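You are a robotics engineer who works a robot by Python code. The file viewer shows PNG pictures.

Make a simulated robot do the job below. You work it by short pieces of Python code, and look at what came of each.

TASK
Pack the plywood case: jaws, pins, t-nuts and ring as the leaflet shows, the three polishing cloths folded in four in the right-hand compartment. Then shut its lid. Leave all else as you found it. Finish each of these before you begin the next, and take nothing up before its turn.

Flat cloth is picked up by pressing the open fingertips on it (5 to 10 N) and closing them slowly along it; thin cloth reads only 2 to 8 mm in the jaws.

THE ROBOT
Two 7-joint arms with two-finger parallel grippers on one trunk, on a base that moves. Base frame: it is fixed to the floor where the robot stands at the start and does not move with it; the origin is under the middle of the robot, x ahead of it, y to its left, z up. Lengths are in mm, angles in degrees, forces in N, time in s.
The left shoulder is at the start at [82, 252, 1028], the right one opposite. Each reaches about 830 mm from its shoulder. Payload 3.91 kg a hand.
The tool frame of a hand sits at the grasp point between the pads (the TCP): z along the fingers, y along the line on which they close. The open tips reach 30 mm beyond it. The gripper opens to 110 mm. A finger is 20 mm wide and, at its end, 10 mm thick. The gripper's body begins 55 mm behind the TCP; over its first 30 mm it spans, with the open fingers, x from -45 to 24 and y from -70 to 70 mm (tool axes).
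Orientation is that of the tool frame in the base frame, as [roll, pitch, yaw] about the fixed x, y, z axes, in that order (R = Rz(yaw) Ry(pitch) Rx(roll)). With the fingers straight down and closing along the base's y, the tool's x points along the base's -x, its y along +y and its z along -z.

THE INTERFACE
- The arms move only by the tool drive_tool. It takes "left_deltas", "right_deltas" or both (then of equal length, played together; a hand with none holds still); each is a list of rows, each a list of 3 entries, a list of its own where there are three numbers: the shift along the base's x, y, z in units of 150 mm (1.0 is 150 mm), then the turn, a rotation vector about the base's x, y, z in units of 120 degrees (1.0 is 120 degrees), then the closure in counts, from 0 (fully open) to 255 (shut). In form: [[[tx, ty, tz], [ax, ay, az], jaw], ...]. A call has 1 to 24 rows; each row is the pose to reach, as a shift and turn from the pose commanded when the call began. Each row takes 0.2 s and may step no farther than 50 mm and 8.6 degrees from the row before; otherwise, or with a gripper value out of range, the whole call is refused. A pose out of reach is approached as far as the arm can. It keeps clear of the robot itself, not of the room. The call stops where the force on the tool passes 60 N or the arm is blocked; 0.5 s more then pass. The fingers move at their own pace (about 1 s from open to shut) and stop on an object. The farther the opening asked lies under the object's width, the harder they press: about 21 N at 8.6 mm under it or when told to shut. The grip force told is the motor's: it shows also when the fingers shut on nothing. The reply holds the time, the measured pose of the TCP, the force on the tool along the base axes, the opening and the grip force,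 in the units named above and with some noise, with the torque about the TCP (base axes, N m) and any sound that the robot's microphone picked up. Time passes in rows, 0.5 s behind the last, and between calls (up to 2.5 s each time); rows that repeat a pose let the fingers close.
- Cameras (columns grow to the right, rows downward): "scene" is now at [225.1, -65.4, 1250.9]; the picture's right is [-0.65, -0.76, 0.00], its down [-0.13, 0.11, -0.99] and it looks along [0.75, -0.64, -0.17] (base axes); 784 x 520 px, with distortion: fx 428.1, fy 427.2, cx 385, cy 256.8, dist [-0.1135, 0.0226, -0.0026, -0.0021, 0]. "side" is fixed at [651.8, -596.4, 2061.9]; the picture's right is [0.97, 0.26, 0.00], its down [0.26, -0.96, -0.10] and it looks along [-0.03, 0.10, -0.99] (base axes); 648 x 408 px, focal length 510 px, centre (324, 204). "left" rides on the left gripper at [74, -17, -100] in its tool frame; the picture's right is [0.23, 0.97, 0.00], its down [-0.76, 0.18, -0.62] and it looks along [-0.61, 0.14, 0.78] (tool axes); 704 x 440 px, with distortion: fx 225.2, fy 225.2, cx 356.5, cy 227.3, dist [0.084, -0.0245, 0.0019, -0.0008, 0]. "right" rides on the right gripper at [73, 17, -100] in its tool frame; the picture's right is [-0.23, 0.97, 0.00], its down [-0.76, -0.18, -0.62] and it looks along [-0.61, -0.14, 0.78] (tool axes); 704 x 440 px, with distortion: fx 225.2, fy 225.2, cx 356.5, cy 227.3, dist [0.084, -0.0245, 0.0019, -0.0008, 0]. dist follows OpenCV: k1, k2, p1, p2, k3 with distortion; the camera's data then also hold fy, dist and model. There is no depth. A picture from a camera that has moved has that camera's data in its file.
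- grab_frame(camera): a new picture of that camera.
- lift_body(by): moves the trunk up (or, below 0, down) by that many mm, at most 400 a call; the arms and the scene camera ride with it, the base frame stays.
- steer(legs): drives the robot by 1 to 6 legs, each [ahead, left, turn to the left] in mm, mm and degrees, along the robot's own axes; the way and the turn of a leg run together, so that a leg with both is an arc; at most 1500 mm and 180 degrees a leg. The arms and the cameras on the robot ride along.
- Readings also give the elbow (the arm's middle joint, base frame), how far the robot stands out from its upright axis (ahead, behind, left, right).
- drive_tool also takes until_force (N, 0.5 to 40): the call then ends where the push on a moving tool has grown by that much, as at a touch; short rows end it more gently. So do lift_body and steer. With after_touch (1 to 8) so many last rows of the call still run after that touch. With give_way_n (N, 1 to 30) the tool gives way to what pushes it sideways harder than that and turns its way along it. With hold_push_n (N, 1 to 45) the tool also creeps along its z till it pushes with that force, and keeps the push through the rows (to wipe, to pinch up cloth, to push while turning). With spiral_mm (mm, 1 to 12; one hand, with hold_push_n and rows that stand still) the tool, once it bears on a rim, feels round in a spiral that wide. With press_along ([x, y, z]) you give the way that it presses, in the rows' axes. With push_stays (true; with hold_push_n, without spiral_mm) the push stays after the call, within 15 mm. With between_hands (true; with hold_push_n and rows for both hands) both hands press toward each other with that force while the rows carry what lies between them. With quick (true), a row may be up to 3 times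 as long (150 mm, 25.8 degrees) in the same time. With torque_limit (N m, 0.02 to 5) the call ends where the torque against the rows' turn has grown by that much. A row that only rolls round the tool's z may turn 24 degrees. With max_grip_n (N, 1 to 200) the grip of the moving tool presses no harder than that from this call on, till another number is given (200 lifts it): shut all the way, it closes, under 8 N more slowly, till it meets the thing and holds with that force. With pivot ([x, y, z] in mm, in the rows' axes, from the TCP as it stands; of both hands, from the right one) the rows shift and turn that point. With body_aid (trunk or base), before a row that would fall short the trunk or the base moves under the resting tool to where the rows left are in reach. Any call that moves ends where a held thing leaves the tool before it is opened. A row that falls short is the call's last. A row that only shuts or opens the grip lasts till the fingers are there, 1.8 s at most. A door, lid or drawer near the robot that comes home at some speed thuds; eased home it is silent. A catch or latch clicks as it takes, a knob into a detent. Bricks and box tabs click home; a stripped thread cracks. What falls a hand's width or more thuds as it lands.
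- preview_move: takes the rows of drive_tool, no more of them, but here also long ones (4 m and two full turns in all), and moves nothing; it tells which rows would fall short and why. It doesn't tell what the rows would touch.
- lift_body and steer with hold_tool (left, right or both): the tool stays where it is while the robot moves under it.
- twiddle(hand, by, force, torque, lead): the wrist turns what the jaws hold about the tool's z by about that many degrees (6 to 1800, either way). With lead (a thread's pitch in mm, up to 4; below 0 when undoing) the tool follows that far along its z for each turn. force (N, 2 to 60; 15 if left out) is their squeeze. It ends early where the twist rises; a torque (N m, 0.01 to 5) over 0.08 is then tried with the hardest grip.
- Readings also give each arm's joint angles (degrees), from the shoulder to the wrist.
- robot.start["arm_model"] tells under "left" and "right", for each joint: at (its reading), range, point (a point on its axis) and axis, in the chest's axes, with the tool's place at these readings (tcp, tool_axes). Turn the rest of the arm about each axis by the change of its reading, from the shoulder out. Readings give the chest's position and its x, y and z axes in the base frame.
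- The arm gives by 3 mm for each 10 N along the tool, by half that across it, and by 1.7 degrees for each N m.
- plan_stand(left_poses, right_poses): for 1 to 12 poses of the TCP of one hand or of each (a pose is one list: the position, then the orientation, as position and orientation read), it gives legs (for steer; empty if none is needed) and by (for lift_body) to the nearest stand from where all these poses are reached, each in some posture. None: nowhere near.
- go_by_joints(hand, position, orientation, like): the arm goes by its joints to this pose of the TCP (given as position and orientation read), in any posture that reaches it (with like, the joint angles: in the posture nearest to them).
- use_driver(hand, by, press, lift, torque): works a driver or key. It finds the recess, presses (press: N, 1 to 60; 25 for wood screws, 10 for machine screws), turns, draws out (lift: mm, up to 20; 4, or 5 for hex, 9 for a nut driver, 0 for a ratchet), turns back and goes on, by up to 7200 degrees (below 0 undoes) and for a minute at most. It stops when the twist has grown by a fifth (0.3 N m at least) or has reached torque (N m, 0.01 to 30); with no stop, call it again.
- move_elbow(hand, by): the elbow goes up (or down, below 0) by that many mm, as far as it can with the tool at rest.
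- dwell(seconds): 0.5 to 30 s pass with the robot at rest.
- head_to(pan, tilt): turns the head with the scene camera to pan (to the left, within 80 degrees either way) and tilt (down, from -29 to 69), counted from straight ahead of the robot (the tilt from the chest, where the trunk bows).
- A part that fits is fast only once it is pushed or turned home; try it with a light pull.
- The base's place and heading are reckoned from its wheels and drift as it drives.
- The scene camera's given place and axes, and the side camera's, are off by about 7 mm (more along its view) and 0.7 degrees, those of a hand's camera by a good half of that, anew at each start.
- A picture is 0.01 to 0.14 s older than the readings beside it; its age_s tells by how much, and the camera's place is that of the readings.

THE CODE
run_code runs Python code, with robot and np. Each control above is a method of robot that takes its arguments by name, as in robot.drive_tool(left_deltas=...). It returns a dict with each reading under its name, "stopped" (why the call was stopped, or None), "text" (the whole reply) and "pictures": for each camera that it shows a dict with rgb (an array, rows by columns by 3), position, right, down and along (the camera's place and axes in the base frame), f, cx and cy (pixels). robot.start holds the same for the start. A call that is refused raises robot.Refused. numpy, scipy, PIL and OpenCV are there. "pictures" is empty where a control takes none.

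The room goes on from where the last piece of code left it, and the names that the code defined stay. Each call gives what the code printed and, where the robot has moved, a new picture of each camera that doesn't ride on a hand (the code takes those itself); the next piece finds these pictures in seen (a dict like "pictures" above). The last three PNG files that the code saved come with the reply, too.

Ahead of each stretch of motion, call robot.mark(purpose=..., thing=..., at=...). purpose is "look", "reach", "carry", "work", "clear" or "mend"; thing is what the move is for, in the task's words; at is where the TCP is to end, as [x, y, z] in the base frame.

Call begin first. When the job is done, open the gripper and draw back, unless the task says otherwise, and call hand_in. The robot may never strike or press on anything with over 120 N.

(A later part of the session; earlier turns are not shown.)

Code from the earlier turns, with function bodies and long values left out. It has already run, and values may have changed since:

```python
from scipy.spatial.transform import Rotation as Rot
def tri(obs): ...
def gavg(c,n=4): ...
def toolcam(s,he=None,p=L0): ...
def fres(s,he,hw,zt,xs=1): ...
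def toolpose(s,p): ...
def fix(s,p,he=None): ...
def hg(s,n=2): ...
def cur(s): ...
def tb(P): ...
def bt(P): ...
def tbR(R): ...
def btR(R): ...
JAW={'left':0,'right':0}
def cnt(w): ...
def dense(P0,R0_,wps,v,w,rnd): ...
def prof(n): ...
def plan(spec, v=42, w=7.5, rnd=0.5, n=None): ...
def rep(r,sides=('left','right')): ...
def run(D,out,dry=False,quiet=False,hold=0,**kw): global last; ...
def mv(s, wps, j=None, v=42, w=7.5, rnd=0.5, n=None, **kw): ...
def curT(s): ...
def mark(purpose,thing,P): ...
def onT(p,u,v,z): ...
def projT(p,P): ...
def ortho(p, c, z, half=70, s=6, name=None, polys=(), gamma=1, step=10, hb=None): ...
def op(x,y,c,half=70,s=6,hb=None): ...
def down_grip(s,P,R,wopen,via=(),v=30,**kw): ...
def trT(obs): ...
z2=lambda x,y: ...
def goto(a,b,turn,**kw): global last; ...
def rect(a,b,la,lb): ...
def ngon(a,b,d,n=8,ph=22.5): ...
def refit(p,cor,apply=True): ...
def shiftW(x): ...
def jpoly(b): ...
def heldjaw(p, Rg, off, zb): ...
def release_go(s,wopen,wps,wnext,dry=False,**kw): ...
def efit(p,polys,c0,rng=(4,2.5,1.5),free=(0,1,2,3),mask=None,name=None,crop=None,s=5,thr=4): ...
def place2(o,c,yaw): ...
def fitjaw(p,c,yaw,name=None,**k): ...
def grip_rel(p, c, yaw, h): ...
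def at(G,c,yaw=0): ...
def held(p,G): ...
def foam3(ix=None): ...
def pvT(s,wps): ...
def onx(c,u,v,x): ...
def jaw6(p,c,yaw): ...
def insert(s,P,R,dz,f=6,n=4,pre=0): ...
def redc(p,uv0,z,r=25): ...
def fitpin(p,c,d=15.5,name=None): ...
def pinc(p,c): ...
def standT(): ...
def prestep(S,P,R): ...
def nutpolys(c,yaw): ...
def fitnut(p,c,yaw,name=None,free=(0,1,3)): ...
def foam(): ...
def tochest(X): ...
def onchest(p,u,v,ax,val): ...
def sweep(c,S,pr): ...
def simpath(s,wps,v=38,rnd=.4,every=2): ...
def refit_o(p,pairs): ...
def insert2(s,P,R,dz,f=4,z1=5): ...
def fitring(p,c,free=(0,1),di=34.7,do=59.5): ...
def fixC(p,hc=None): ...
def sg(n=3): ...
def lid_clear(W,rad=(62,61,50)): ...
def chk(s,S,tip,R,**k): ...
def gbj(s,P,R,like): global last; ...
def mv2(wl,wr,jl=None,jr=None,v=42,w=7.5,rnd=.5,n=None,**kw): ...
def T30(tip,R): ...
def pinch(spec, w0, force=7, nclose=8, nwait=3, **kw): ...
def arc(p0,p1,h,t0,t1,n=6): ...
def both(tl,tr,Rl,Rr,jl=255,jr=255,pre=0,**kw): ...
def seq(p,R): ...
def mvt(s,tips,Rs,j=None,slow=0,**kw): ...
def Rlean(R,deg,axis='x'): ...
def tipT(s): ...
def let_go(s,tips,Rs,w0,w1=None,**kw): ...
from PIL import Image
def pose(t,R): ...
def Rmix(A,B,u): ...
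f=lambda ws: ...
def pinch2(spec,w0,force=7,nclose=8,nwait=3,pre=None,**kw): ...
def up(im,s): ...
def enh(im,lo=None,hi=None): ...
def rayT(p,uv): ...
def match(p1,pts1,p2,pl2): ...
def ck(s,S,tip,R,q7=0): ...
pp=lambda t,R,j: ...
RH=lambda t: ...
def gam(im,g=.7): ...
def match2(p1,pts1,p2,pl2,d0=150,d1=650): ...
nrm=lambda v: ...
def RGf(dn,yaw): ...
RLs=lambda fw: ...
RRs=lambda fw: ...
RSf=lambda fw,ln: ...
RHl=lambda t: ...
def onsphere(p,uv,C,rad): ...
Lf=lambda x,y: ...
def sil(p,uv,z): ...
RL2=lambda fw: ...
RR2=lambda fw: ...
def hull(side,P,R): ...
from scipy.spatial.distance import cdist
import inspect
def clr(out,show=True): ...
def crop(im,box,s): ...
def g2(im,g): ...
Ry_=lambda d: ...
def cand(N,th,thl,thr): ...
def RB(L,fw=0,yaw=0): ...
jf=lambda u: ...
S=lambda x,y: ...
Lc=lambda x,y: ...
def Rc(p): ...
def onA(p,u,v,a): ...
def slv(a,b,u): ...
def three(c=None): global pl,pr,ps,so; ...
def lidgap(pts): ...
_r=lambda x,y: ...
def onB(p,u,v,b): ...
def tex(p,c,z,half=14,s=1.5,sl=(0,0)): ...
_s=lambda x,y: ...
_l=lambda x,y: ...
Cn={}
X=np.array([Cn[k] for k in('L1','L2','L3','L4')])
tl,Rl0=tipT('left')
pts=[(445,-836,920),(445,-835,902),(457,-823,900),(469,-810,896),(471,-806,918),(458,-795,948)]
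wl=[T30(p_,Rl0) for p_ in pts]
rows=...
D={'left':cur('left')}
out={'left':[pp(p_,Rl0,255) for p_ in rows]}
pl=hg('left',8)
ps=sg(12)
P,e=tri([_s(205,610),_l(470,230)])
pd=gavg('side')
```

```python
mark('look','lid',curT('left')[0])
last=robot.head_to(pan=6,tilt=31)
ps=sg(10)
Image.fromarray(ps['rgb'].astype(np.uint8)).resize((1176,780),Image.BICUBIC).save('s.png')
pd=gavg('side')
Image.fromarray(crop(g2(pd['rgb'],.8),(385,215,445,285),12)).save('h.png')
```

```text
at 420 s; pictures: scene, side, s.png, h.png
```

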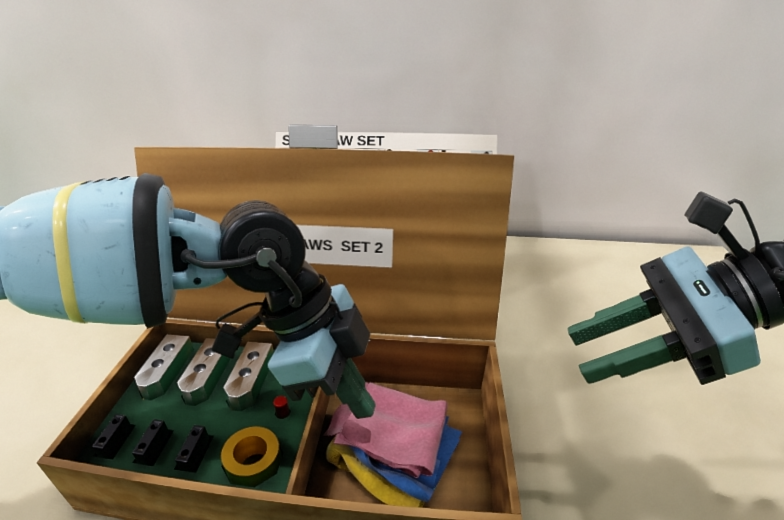

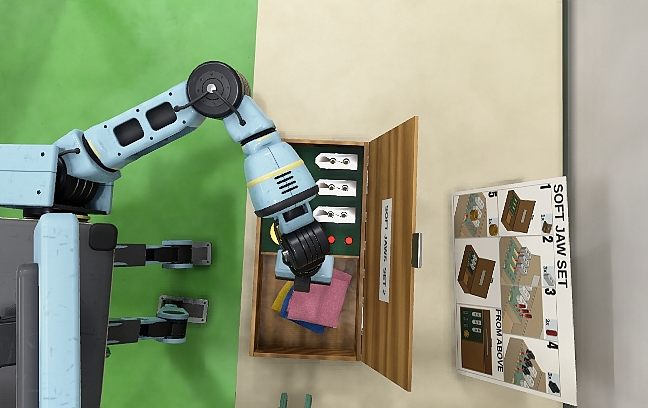

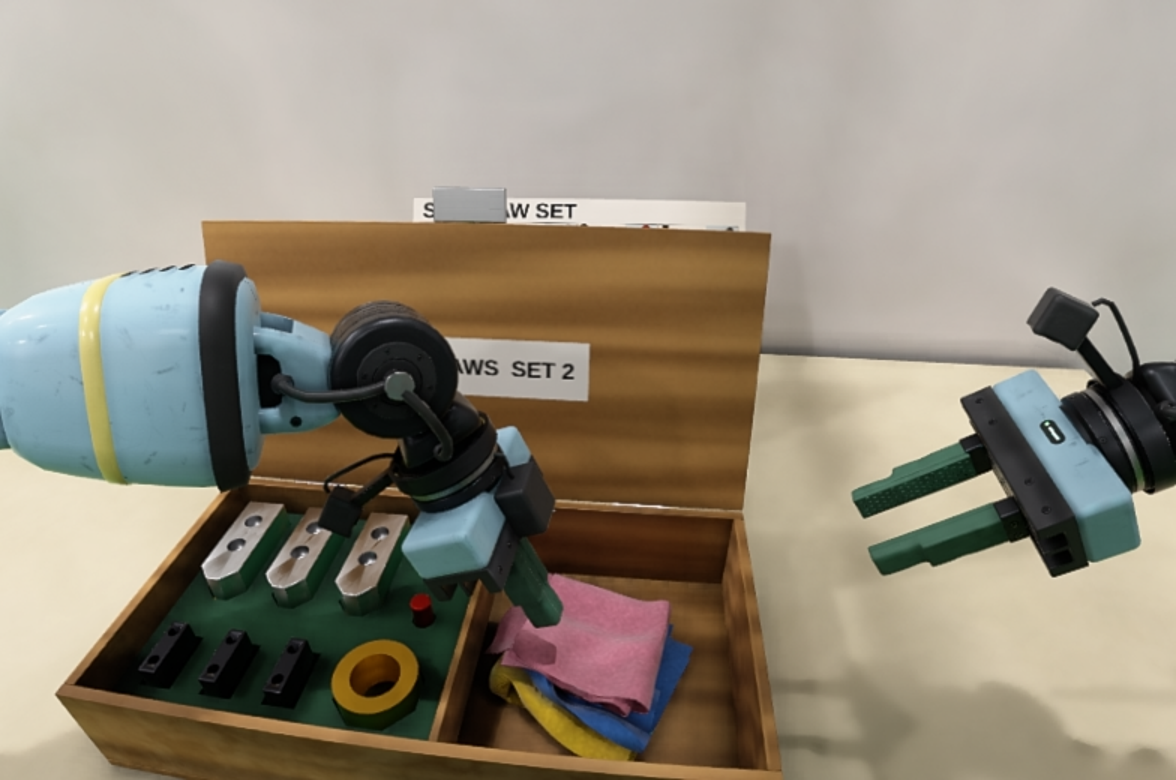

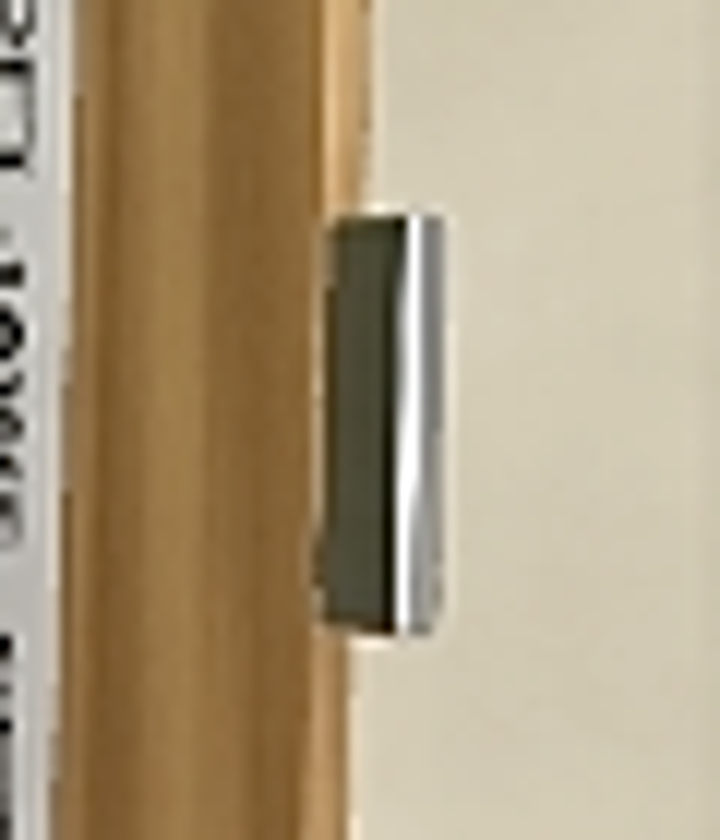

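```python
print(bt(ps['position']).round(0))
A=crop(g2(ps['rgb'],.8),(280,115,350,160),9); B=crop(g2(ps['rgb'],.8),(480,140,550,185),9); C=crop(g2(ps['rgb'],.8),(460,320,530,365),9); E=crop(g2(ps['rgb'],.8),(110,130,180,175),9)
Image.fromarray(np.vstack([np.hstack([A,B]),np.hstack([C,E])])).save('s.png')
print('top right',onB(ps,514,156,-949).round(1),'top left',onB(ps,135,147.5,-474).round(1))
print('bottom right',onB(ps,496,340,-949).round(1),'rim back right',onT(ps,496,343,945).round(1),'front left',onT(ps,37,463,945).round(1),'front right',onT(ps,521,515,945).round(1))
for a_ in (650,655,660,665):
    print(a_,onA(ps,289,125.5,a_).round(0),onA(ps,337.5,126.5,a_).round(0),onA(ps,290,147,a_-8).round(0))
```

```text
[ 160. -847. 1334.]
top right [ 671.  -949.  1172.8] top left [ 642.5 -474.  1177.8]
bottom right [ 590.5 -949.   949.7] rim back right [ 589.8 -949.6  945. ] front left [ 346.5 -471.3  945. ] front right [ 359.9 -950.5  945. ]
650 [ 650. -681. 1206.] [ 650. -739. 1206.] [ 642. -682. 1182.]
655 [ 655. -679. 1204.] [ 655. -738. 1204.] [ 647. -680. 1181.]
660 [ 660. -677. 1203.] [ 660. -737. 1203.] [ 652. -678. 1179.]
665 [ 665. -675. 1202.] [ 665. -736. 1202.] [ 657. -677. 1177.]
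at 420 s; pictures: s.png
```

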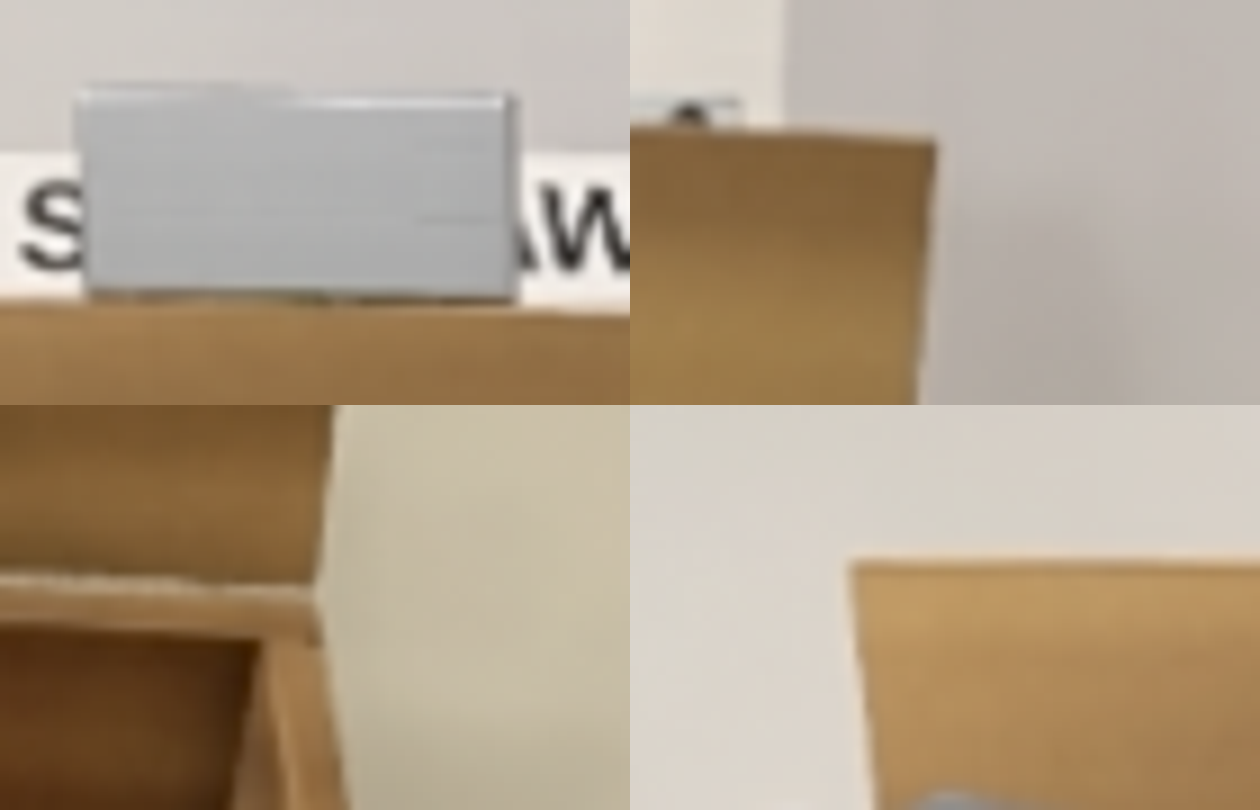

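```python
HG=np.array([589.,-711.,946.]); RHO=266.; TH0=105.
rv=lambda t:np.array([-np.cos(np.radians(t)),0,np.sin(np.radians(t))]); nv=lambda t:np.array([np.sin(np.radians(t)),0,np.cos(np.radians(t))])
def lidpose(side,th,thh,gam,h0=13.,out=0.):
    sg_=-1 if side=='left' else 1; g=np.radians(gam); mu=np.radians(th-thh); bh=np.array([0,1.,0])
    d=-rv(thh)*np.sin(g)+sg_*bh*np.cos(g); x=rv(thh)*np.cos(g)+sg_*bh*np.sin(g); R=np.c_[x,np.cross(d,x),d]
    Pt=HG+(RHO+out)*rv(th)+3*nv(th); e=h0+10*np.cos(g)
    tip=Pt-h0*rv(thh)-e*np.tan(mu)/2*nv(thh)+sg_*bh*8
    w=e*abs(np.tan(mu))+6/np.cos(mu)+9
    return tip,R,w
SCH=[(105,60,55),(92,58,52),(78,54,48),(62,48,44),(46,40,40),(30,29,37),(15,15,36),(0,0,36)]
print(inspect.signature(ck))
for side,dS in [('left',np.zeros(3)),('right',np.array([-40,-50,0.])),('right',np.array([-60,-50,0.]))]:
    print('==',side,dS)
    t0,R0s=tipT(side); tp,Rp,_=lidpose(side,*SCH[0],out=45)
    if side=='left':
        mid=RB(20,yaw=-85); pre=[T30((450,-770,1080),RB(20,yaw=-35)),T30((500,-740,1200),Rot.from_rotvec(np.radians(-50)*np.array([0,0,1])).as_matrix()@RB(0,20,-40))]
        pre=[T30((450,-770,1080),RB(15,yaw=-50)),T30((540,-730,1220),Rmix(RB(15,yaw=-50),Rp,.55))]
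    else: pre=[T30(np.array((560,-830,1215))+dS,Rmix(R0s,Rp,.7))]
    wp=pre+[T30(tp+dS,Rp)]+[T30(lidpose(side,*s)[0]+dS,lidpose(side,*s)[1]) for s in SCH]
    pvT(side,wp); simpath(side,wp,every=3)
```

```text
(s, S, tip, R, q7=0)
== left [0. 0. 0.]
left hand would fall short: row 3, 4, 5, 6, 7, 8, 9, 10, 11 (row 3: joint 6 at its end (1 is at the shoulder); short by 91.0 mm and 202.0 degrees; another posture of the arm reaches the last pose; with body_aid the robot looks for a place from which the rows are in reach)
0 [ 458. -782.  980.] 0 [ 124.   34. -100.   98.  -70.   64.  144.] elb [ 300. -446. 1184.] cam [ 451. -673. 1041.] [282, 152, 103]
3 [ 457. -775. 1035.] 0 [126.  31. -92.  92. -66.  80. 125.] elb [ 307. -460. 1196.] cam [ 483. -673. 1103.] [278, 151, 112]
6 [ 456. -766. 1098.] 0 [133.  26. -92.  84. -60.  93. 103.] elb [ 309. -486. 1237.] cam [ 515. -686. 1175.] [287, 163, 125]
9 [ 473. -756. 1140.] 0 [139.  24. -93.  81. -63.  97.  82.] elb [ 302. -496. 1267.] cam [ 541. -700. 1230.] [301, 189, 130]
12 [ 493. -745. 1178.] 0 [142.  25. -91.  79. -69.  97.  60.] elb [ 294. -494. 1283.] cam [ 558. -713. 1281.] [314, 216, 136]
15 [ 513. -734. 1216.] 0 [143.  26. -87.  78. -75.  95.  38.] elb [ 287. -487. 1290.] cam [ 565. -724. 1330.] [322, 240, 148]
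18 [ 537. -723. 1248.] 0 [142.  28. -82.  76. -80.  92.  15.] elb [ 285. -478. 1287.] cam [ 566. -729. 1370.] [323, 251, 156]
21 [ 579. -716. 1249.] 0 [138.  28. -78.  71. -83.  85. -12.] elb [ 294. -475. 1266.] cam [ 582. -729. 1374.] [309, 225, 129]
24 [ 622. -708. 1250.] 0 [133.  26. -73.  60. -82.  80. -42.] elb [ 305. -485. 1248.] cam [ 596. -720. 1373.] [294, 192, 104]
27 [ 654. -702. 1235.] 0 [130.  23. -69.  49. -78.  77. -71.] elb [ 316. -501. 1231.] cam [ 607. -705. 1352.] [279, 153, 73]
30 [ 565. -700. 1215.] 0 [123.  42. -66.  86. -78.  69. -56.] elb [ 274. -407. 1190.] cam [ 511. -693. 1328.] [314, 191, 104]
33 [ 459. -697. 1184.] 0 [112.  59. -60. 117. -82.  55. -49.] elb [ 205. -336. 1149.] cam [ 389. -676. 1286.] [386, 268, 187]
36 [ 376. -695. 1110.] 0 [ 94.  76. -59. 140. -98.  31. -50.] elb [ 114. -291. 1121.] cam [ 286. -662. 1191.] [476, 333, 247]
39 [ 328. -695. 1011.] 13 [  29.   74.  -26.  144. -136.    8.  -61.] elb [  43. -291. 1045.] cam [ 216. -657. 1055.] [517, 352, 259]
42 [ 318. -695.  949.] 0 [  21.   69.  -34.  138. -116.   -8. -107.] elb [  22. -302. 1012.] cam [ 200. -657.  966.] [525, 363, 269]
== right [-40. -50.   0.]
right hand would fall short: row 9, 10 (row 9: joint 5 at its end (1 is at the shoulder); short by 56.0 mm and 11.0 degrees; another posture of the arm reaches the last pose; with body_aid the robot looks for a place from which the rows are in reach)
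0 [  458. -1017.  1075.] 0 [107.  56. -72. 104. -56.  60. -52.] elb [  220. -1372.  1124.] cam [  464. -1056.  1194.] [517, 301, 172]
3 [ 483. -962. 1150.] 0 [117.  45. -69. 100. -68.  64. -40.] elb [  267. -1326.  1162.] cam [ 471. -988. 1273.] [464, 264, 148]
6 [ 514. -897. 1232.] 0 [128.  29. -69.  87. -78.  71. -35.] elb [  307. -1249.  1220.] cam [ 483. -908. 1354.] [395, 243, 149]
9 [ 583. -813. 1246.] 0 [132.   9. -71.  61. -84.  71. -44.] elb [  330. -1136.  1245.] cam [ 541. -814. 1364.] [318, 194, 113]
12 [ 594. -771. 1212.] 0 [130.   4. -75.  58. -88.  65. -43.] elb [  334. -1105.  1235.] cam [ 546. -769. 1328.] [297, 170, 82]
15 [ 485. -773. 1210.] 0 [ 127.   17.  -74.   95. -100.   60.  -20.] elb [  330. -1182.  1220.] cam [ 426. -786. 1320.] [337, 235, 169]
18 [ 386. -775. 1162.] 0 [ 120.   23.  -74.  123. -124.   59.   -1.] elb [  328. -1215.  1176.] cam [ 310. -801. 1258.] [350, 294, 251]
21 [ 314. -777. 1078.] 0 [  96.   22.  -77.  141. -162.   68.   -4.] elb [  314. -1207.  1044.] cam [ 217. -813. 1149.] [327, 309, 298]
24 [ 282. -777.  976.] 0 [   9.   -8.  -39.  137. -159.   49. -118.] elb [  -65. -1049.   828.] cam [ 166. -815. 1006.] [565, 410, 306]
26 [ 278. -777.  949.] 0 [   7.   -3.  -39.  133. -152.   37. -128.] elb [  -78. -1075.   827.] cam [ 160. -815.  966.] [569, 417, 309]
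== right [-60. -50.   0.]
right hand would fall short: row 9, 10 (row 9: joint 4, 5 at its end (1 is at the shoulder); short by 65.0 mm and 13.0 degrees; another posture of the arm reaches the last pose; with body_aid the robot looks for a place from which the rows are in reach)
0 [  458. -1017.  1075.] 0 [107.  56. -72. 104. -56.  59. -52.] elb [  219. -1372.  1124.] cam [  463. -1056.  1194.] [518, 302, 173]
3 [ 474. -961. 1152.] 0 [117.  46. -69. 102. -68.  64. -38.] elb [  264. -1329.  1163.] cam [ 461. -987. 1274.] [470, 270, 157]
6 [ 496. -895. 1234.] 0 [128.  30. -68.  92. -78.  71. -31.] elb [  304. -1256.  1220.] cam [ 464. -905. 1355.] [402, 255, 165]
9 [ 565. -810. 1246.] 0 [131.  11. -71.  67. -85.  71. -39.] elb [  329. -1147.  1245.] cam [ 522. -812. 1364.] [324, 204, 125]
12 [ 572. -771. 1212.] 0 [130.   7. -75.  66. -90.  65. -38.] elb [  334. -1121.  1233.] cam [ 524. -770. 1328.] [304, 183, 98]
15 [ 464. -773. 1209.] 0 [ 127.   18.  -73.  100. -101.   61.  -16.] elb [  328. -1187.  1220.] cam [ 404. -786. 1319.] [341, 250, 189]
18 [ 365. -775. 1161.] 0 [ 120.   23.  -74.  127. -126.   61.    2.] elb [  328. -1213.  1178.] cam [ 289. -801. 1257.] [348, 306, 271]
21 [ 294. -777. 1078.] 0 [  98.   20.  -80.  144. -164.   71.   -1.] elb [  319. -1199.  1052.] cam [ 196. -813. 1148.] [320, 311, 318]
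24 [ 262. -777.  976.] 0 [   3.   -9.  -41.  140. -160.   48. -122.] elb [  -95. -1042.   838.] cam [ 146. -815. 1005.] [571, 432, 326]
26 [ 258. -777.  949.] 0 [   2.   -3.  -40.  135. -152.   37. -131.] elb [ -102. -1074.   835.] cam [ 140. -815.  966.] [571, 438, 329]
at 420 s; pictures: scene, side
```

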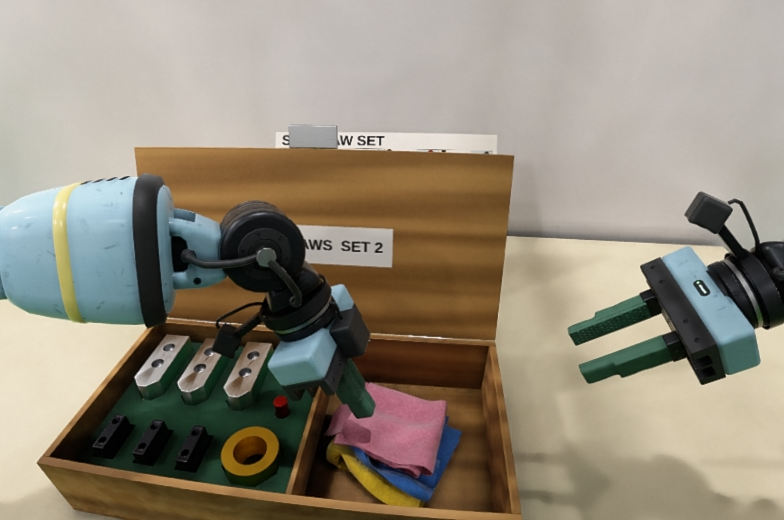

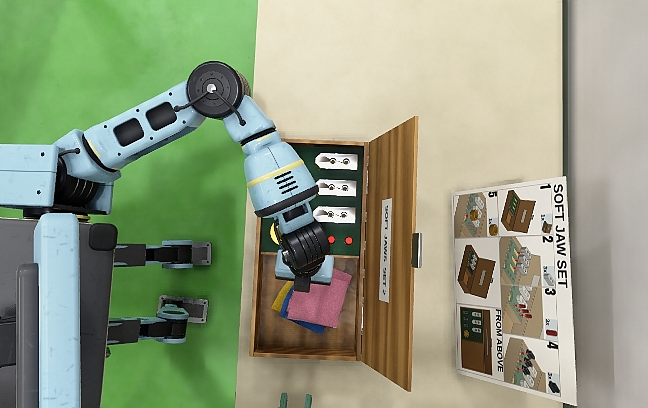

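```python
def pv2(side,wps,n=24,v=42,w=8):
    # preview with unwrapped turns
    P0,R0_=cur(side); rows=[];prev=np.zeros(3)
    for p,R in wps:
        rvv=Rot.from_matrix(tbR(R)@R0_.T).as_rotvec(); ang=np.linalg.norm(rvv)
        if ang>1e-6:
            alt=rvv*(1-2*np.pi/ang)
            if np.linalg.norm(alt-prev)<np.linalg.norm(rvv-prev): rvv=alt
        prev=rvv; rows.append([list((tb(p)-P0)/150),list(np.degrees(rvv)/120),JAW[side]])
    r=robot.preview_move(**{side+'_deltas':rows}); print(r['text'][:330]); return 'every row' in r['text']
SCH=[(105,60,58),(92,58,53),(78,54,46),(62,46,38),(46,34,32),(30,20,29),(15,8,29),(0,0,30)]
for dS in [np.zeros(3),np.array([0,110,0.])]:
    print('== cage left',dS)
    tp,Rp,_=lidpose('left',*SCH[0],out=45); Ra=RB(15,yaw=-50)
    pre=[T30((450,-770,1080),Ra),T30((490,-750,1160),Rmix(Ra,Rp,.3)),T30((550,-730,1225),Rmix(Ra,Rp,.65))]
    wp=pre+[T30(tp+dS,Rp)]+[T30(lidpose('left',*s)[0]+dS,lidpose('left',*s)[1]) for s in SCH]
    pv2('left',wp); simpath('left',wp,every=4)
def RP(p,yaw=0): 
    s,c=np.sin(np.radians(p)),np.cos(np.radians(p)); z=np.array([c,0,-s]); x=np.array([s,0,c]); return np.c_[x,np.cross(z,x),z]
def pinpose(th,p,rho=258,dep=12): 
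    R=RP(p); return HG+rho*rv(th)+3*nv(th)+dep*R[:,2],R
print('== pivot grip')
SP=[(105,52),(90,56),(75,60),(60,64),(45,68),(30,72),(15,76),(0,78)]
tp,Rp=pinpose(*SP[0])
wp=[T30((465,-765,1080),Rmix(tipT('left')[1],Rp,.4)),T30(tp-110*Rp[:,2]+[0,0,-30],Rmix(tipT('left')[1],Rp,.9)),T30(tp-45*Rp[:,2],Rp)]+[T30(*pinpose(*s)) for s in SP]
pv2('left',wp); simpath('left',wp,every=3)
```

```text
== cage left [0. 0. 0.]
every row is in reach
0 [ 458. -782.  980.] 0 [ 124.   34. -100.   98.  -70.   64.  144.] elb [ 300. -446. 1184.] cam [ 451. -673. 1041.] [282, 152, 103]
4 [ 457. -772. 1055.] 0 [127.  30. -91.  90. -64.  85. 118.] elb [ 308. -468. 1207.] cam [ 494. -676. 1126.] [279, 153, 116]
8 [ 463. -761. 1128.] 0 [137.  25. -93.  82. -61.  96.  90.] elb [ 305. -496. 1260.] cam [ 531. -697. 1212.] [297, 181, 131]
12 [ 484. -749. 1182.] 0 [143.  24. -91.  80. -68.  98.  62.] elb [ 293. -498. 1288.] cam [ 551. -719. 1284.] [316, 222, 144]
16 [ 512. -736. 1220.] 0 [143.  26. -87.  79. -76.  95.  33.] elb [ 286. -486. 1292.] cam [ 559. -735. 1336.] [323, 245, 153]
20 [ 545. -722. 1251.] 0 [141.  29. -80.  77. -82.  90.   2.] elb [ 286. -473. 1281.] cam [ 559. -739. 1375.] [321, 250, 154]
24 [ 612. -711. 1252.] 0 [135.  27. -75.  63. -83.  81. -38.] elb [ 302. -484. 1254.] cam [ 589. -729. 1374.] [298, 203, 112]
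28 [ 640. -703. 1214.] 0 [128.  28. -71.  59. -80.  75. -65.] elb [ 310. -478. 1219.] cam [ 593. -711. 1330.] [281, 150, 60]
32 [ 499. -697. 1200.] 0 [114.  53. -61. 105. -77.  59. -55.] elb [ 232. -357. 1155.] cam [ 435. -673. 1305.] [356, 231, 150]
36 [ 382. -693. 1112.] 0 [ 86.  76. -55. 136. -79.  23. -78.] elb [ 108. -290. 1111.] cam [ 289. -644. 1181.] [479, 315, 234]
40 [ 325. -693.  978.] 0 [  11.   52.   -7.  138.  -76.   25. -141.] elb [ -15. -349.  937.] cam [ 213. -642. 1002.] [538, 352, 256]
42 [ 321. -693.  949.] 0 [   7.   32.    1.  135.  -80.   41. -150.] elb [ -56. -429.  873.] cam [ 207. -643.  966.] [549, 365, 259]
== cage left [  0. 110.   0.]
left hand would fall short: row 11, 12 (row 11: joint 3, 7 at its end (1 is at the shoulder); short by 10.0 mm and 2.0 degrees; another posture of the arm reaches the last pose; with body_aid the robot looks for a place from which the rows are in reach)
0 [ 458. -782.  980.] 0 [ 124.   34. -100.   98.  -70.   64.  144.] elb [ 300. -446. 1184.] cam [ 451. -673. 1041.] [282, 152, 103]
4 [ 457. -772. 1055.] 0 [127.  30. -91.  90. -64.  85. 118.] elb [ 308. -468. 1207.] cam [ 494. -676. 1126.] [279, 153, 116]
8 [ 463. -761. 1128.] 0 [137.  25. -93.  82. -61.  96.  90.] elb [ 305. -496. 1260.] cam [ 531. -697. 1212.] [297, 181, 131]
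12 [ 484. -749. 1182.] 0 [143.  24. -91.  80. -68.  98.  62.] elb [ 293. -498. 1288.] cam [ 551. -719. 1284.] [316, 222, 144]
16 [ 512. -736. 1220.] 0 [143.  26. -87.  79. -76.  95.  33.] elb [ 286. -486. 1292.] cam [ 559. -735. 1336.] [323, 245, 153]
20 [ 545. -716. 1251.] 0 [141.  30. -80.  77. -82.  90.   1.] elb [ 284. -469. 1280.] cam [ 559. -733. 1375.] [322, 250, 154]
24 [ 612. -643. 1252.] 0 [134.  33. -74.  62. -81.  83. -45.] elb [ 287. -450. 1248.] cam [ 589. -661. 1374.] [311, 204, 112]
28 [ 640. -593. 1214.] 0 [128.  36. -70.  54. -75.  80. -78.] elb [ 288. -435. 1216.] cam [ 593. -601. 1330.] [303, 153, 60]
32 [ 499. -587. 1200.] 0 [112.  64. -58.  99. -63.  64. -73.] elb [ 179. -319. 1152.] cam [ 435. -563. 1305.] [416, 247, 150]
36 [ 382. -583. 1112.] 0 [  82.   93.  -55.  126.  -25.   31. -133.] elb [  25. -274. 1158.] cam [ 289. -534. 1181.] [546, 345, 234]
40 [ 325. -583.  978.] 49 [ 157.  117. -147.  133.  -32.   34. -172.] elb [ -76. -303. 1041.] cam [ 213. -532. 1002.] [551, 395, 277]
42 [ 321. -583.  949.] 78 [ 157.  124. -147.  133.  -39.   39. -172.] elb [-103. -323. 1015.] cam [ 207. -533.  966.] [551, 412, 291]
== pivot grip
every row is in reach
0 [ 458. -782.  980.] 0 [ 125.   34. -100.   99.  -71.   63.  144.] elb [ 300. -445. 1186.] cam [ 450. -673. 1043.] [283, 154, 104]
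3 [ 459. -772. 1043.] 0 [128.  33. -92.  99. -76.  78. 135.] elb [ 301. -453. 1208.] cam [ 466. -673. 1121.] [287, 179, 127]
6 [ 465. -759. 1115.] 0 [136.  30. -89.  98. -79.  88. 119.] elb [ 295. -465. 1248.] cam [ 481. -680. 1211.] [303, 215, 150]
9 [ 517. -738. 1183.] 0 [141.  27. -89.  87. -85.  93.  93.] elb [ 291. -484. 1280.] cam [ 533. -681. 1294.] [315, 230, 134]
12 [ 570. -717. 1250.] 0 [144.  24. -87.  75. -93.  92.  64.] elb [ 289. -500. 1299.] cam [ 577. -684. 1371.] [323, 247, 142]
15 [ 637. -711. 1220.] 0 [ 138.   22.  -87.   67. -103.   82.   46.] elb [ 307. -512. 1268.] cam [ 634. -694. 1344.] [296, 189, 77]
18 [ 549. -711. 1215.] 0 [141.  30. -85.  87. -97.  91.  57.] elb [ 286. -468. 1275.] cam [ 558. -694. 1339.] [319, 240, 133]
21 [ 445. -711. 1179.] 0 [142.  37. -85. 109. -88.  95.  72.] elb [ 263. -429. 1274.] cam [ 468. -694. 1301.] [343, 290, 205]
24 [ 367. -711. 1101.] 0 [138.  42. -87. 127. -85.  93.  85.] elb [ 259. -408. 1248.] cam [ 405. -694. 1219.] [343, 310, 251]
27 [ 331. -711.  996.] 0 [127.  43. -94. 135. -95.  87.  93.] elb [ 271. -403. 1195.] cam [ 381. -694. 1110.] [319, 297, 251]
29 [ 327. -711.  967.] 0 [ 123.   43.  -96.  136. -100.   86.   94.] elb [ 274. -404. 1176.] cam [ 378. -694. 1080.] [311, 290, 246]
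at 420 s; pictures: scene, side
```

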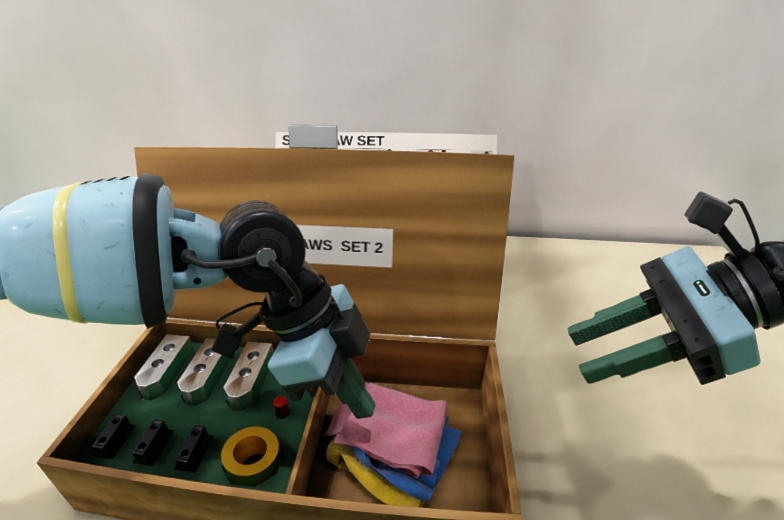

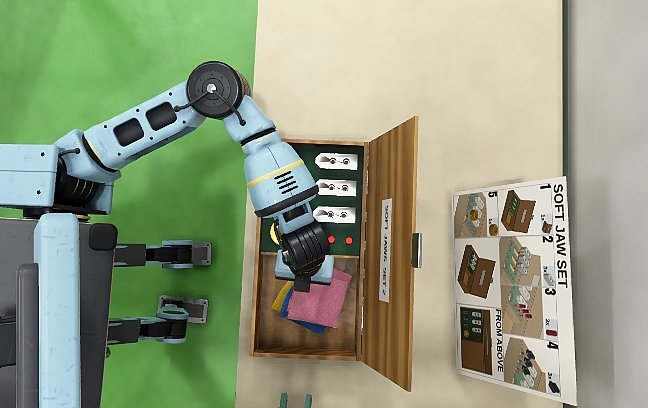

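```python
tl,Rl0=tipT('left'); tp,Rp=pinpose(*SP[0])
wl=[T30((466,-772,1065),Rmix(Rl0,Rp,.35)),T30(tp-115*Rp[:,2]+[-10,-8,-55],Rmix(Rl0,Rp,.85)),T30(tp-42*Rp[:,2],Rp)]
D,out=plan({'left':(f(wl),lambda u:255 if u<.1 else cnt(92))},v=44,w=8,rnd=.6)
for P,R,j in out['left']:
    T=bt(P);Rt=btR(R); tip=T+30*Rt[:,2]
    fg=np.array([tip+x*Rt[:,0]+y*Rt[:,1] for x in(-10,10) for y in(-56,56)])
    print(tip.round(0),lidgap(hull('left',T,Rt)),lidgap(fg),end=' | ')
r=run(D,out,dry=True)
if 'every row' in r['text']:
    mark('reach','lid',wl[-1][0])
    r=run(D,out)
    pl=hg('left',8); ps=sg(6)
    Image.fromarray(pl['rgb'].astype(np.uint8)).resize((1408,880),Image.BICUBIC).save('h.png')
```

```text
[ 457. -794.  953.] 70 None | [ 458. -791.  967.] 75 70 | [ 460. -786.  992.] 83 77 | [ 462. -781. 1016.] 92 84 | [ 464. -776. 1041.] 103 91 | [ 470. -771. 1065.] 110 94 | [ 484. -763. 1088.] 111 91 | [ 502. -755. 1111.] 109 84 | [ 519. -747. 1134.] 136 78 | [ 537. -739. 1157.] 163 72 | [ 554. -732. 1180.] 185 66 | [ 572. -725. 1202.] None 74 | [ 593. -718. 1216.] None 79 | [ 619. -714. 1219.] None None | [ 635. -712. 1218.] None None | [ 640. -711. 1218.] None None | 16 rows: every row is in reach
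t 423.8 stopped None []
  left T [ 622.7 -709.9 1241.7] F [0.0, 0.1, -0.4] M [0.0, 0.0, 0.01] w 92.0 g 0.0 q [147.8, 22.1, -100.0, 69.3, -91.3, 76.1, 47.7] elb [ 284. -509. 1312.]
at 424 s; pictures: scene, side, h.png
```

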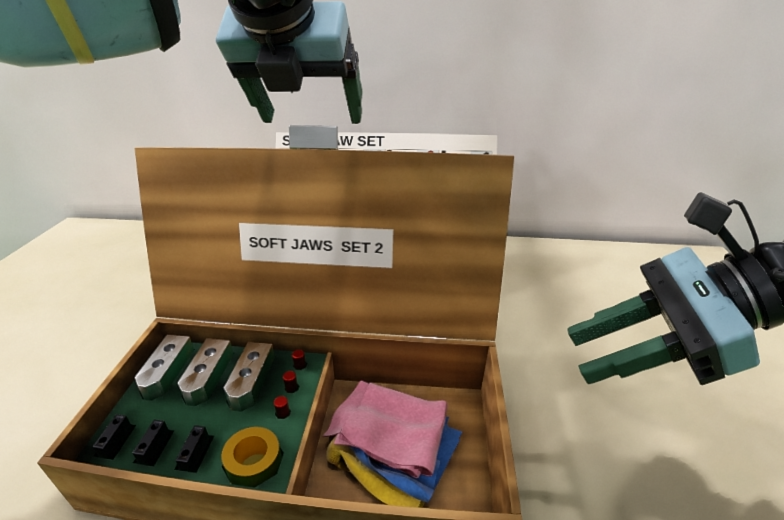

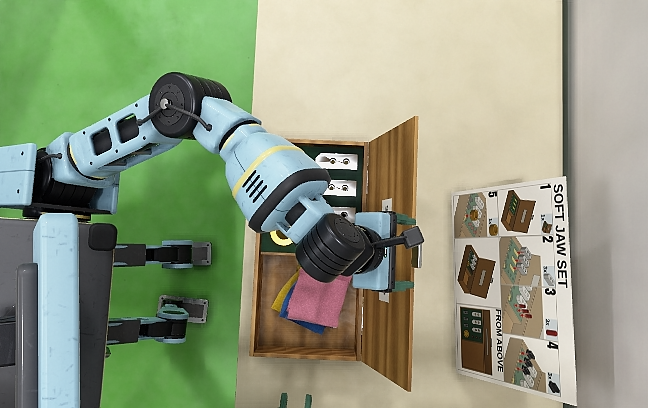

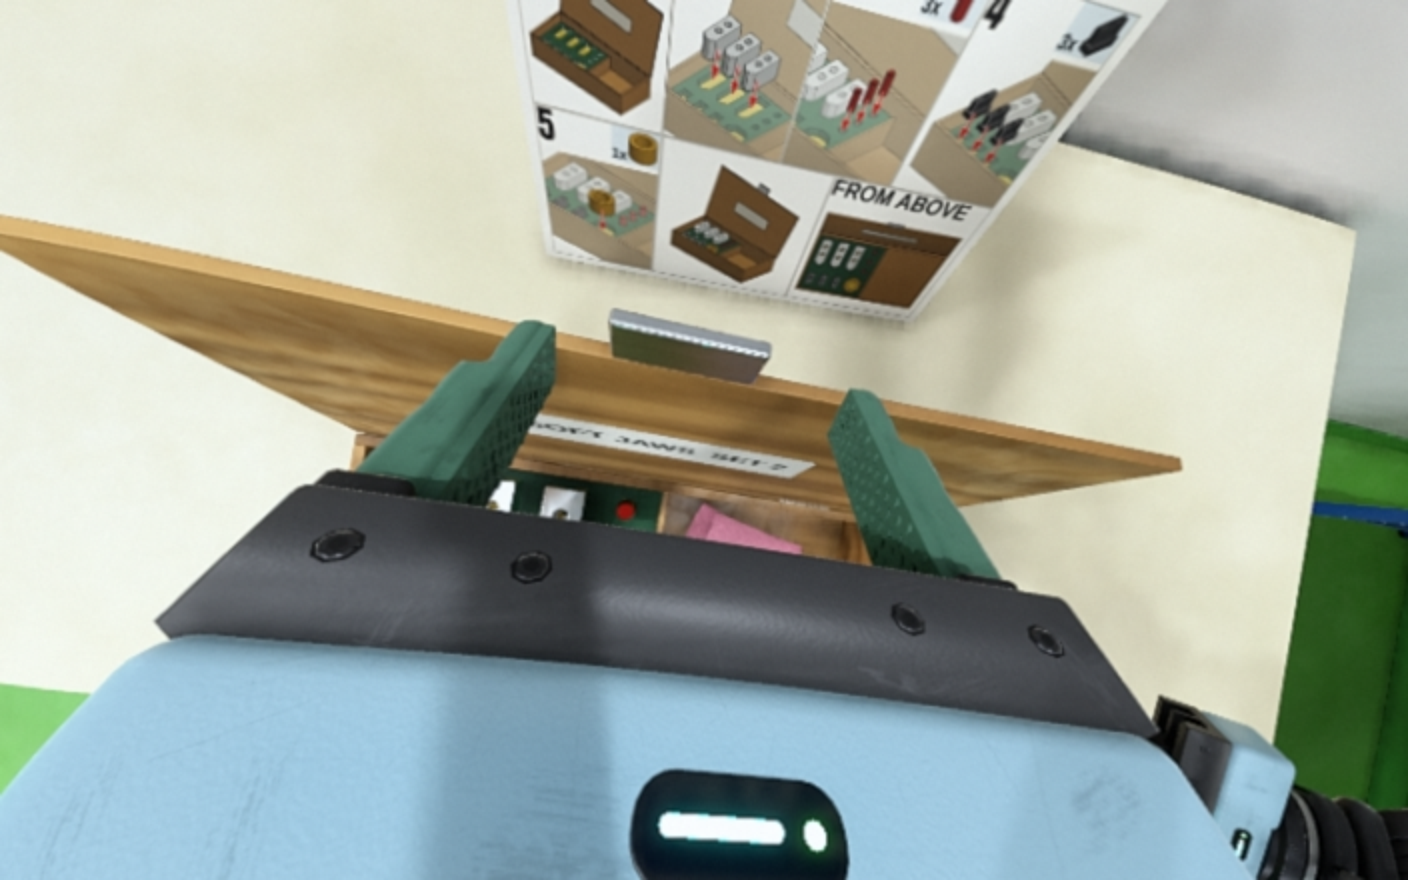

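```python
pl=hg('left',12); ps=sg(12)
Image.fromarray(crop(g2(pl['rgb'],.8),(250,140,450,230),7)).save('h.png')
Image.fromarray(crop(g2(ps['rgb'],.8),(245,90,385,165),10)).save('s.png')
```

```text
at 424 s; pictures: h.png, s.png
```

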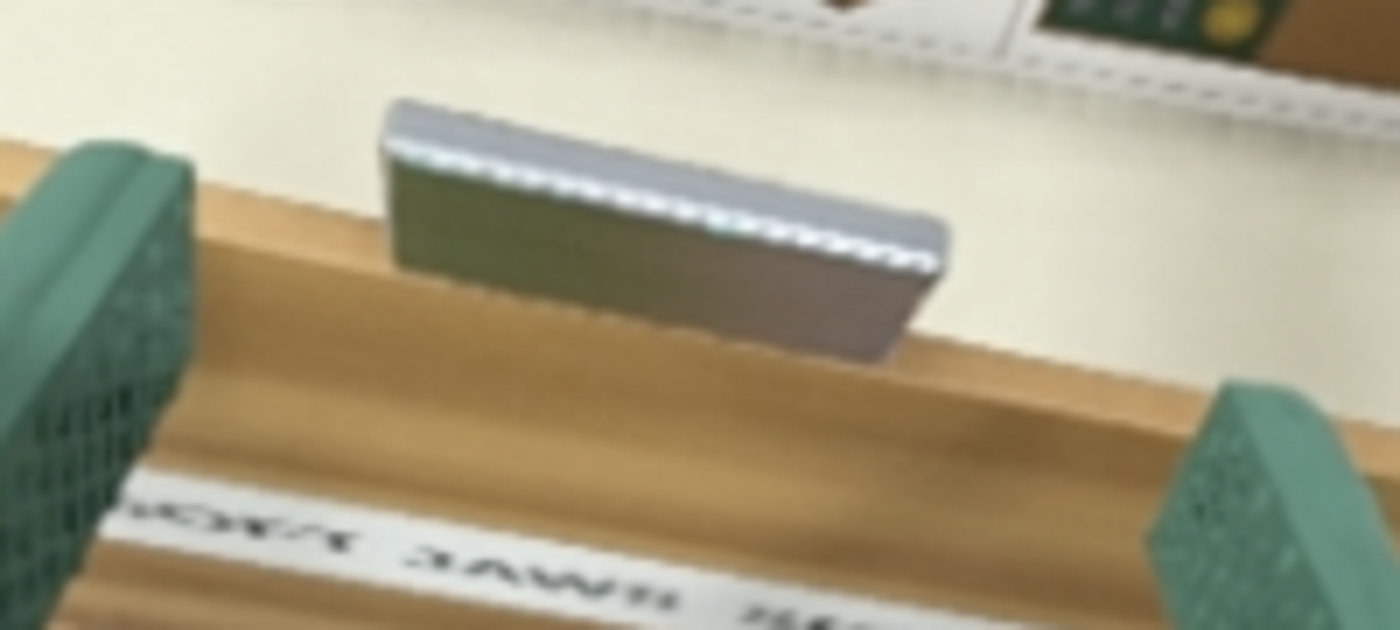

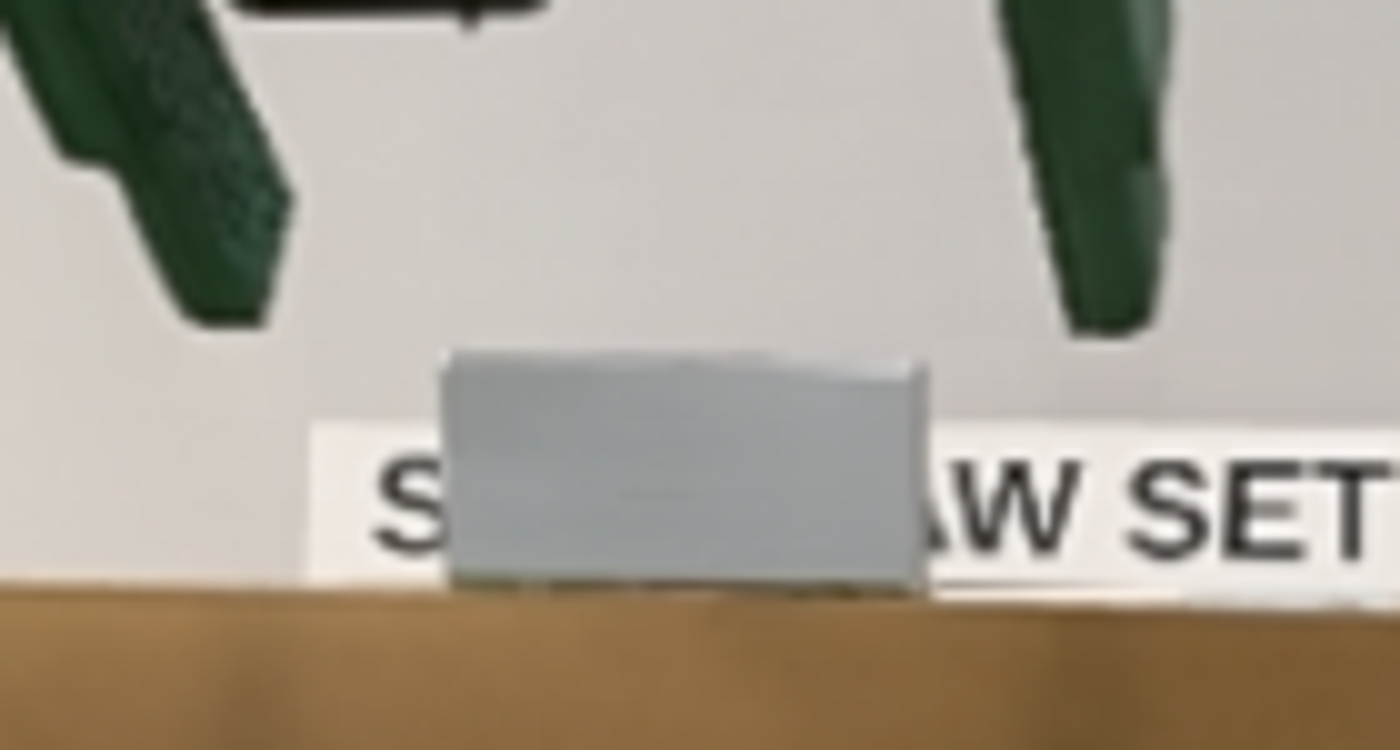

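```python
tl,Rl0=tipT('left')
_s=lambda x,y:(ps,245+x/10-.5,90+y/10-.5); _l=lambda x,y:(pl,250+x/7-.5,140+y/7-.5)
FF={'tab top L':[_s(441,358),_l(382,145)],'tab top R':[_s(927,365),_l(944,268)],'tab root L':[_s(449,588),_l(394,268)],'tab root R':[_s(927,595),_l(888,365)],
'fL +x':[_s(294,196),_l(194,163)],'fL -x':[_s(266,328),_l(193,362)],'fR -x':[_s(1070,335),_l(1147,545)],
'lid top R':[(ps,513.7,155.3),(pl,588.5,235)],'hinge L':[(ps,155.5,317),(pl,179,216.5)]}
Q={}
for k,v in FF.items():
    P,e=tri(v); Q[k]=bt(P); print(k,Q[k].round(1),(Rl0.T@(Q[k]-tl)).round(1),e)
print(tl)
for k,(x,y) in {'fL +x':(10,-46),'fL -x':(-10,-46),'fR -x':(-10,46)}.items():
    T=tl+x*Rl0[:,0]+y*Rl0[:,1]; print(k,T.round(1),projT(pl,T),FF[k][1][1:],projT(ps,T),FF[k][0][1:])
```

```text
tab top L [ 658.3 -676.7 1204.4] [  4.7 -34.2  21.7] [0.3 0.3]
tab top R [ 658.6 -735.1 1204.3] [ 5.  24.2 22. ] [1.3 1.3]
tab root L [ 651.4 -676.9 1178.1] [-16.9 -34.   38.1] [0.4 0.4]
tab root R [ 652.1 -735.7 1178.6] [-16.   24.9  38.1] [0.7 0.7]
fL +x [ 647.9 -664.8 1225.8] [  9.8 -46.1  -1.5] [0. 0.]
fL -x [ 633.  -664.9 1214.2] [ -9.1 -46.   -1.7] [0.2 0.2]
fR -x [ 633.4 -757.5 1214.8] [-8.3 46.6 -1.9] [0.9 0.9]
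lid top R [ 651.6 -942.6 1177.6] [-16.6 231.7  38.6] [3.3 3.3]
hinge L [ 587.1 -466.5  944.7] [-212.1 -244.   181.9] [0.4 0.4]
[ 641.10703891 -710.89254709 1218.46655982]
fL +x [ 649.  -664.9 1224.7] [[278.15076229 161.55736383]] (277.2142857142857, 162.78571428571428) [[274.48990874 109.81230822]] (273.9, 109.1)
fL -x [ 633.3 -664.9 1212.3] [[277.88222169 191.01286044]] (277.07142857142856, 191.21428571428572) [[271.17667667 123.76613474]] (271.1, 122.3)
fR -x [ 633.2 -756.9 1212.2] [[412.48296833 217.35350847]] (413.3571428571429, 217.35714285714286) [[350.27128371 125.59163382]] (351.5, 123.0)
at 424 s; pictures: none, as the robot has not moved
```

```python
HG=np.array([588.,-706.2,946.]); RHO_P=259.8; DEP=10.8
def pinpose(th,p,db=0,dr=0):
    R=RP(p); return HG+[0,db,0]+(RHO_P+dr)*rv(th)+3*nv(th)+DEP*R[:,2],R
tp,Rp=pinpose(105.3,52); print(tp,tp-DEP*Rp[:,2])
D,out=plan({'left':(f([T30(tp-20*Rp[:,2],Rp),T30(tp,Rp)]),lambda u:cnt(92-16*u))},v=18,w=6,rnd=.4)
P,R,_=out['left'][-1]; out['left']+=[(P,R,cnt(64)),(P,R,255)]
mark('reach','lid',T30(tp,Rp)[0])
r=run(D,out,max_grip_n=18)
pl=hg('left',6); ps=sg(6)
Image.fromarray(crop(g2(pl['rgb'],.8),(250,140,450,250),6)).save('h.png')
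Image.fromarray(crop(g2(ps['rgb'],.8),(245,90,385,165),8)).save('s.png')
```

```text
[ 666.09703457 -706.2        1187.28988203] [ 659.44789064 -706.2        1195.80039817]
t 425.7 stopped None []
  left T [ 647.2 -704.3 1210. ] F [-0.9, 2.2, -0.3] M [0.01, 0.03, 0.0] w 59.8 g 16.6 q [144.0, 21.0, -101.0, 66.0, -93.3, 72.9, 46.5] elb [ 296. -515. 1294.]
at 426 s; pictures: scene, side, h.png, s.png
```

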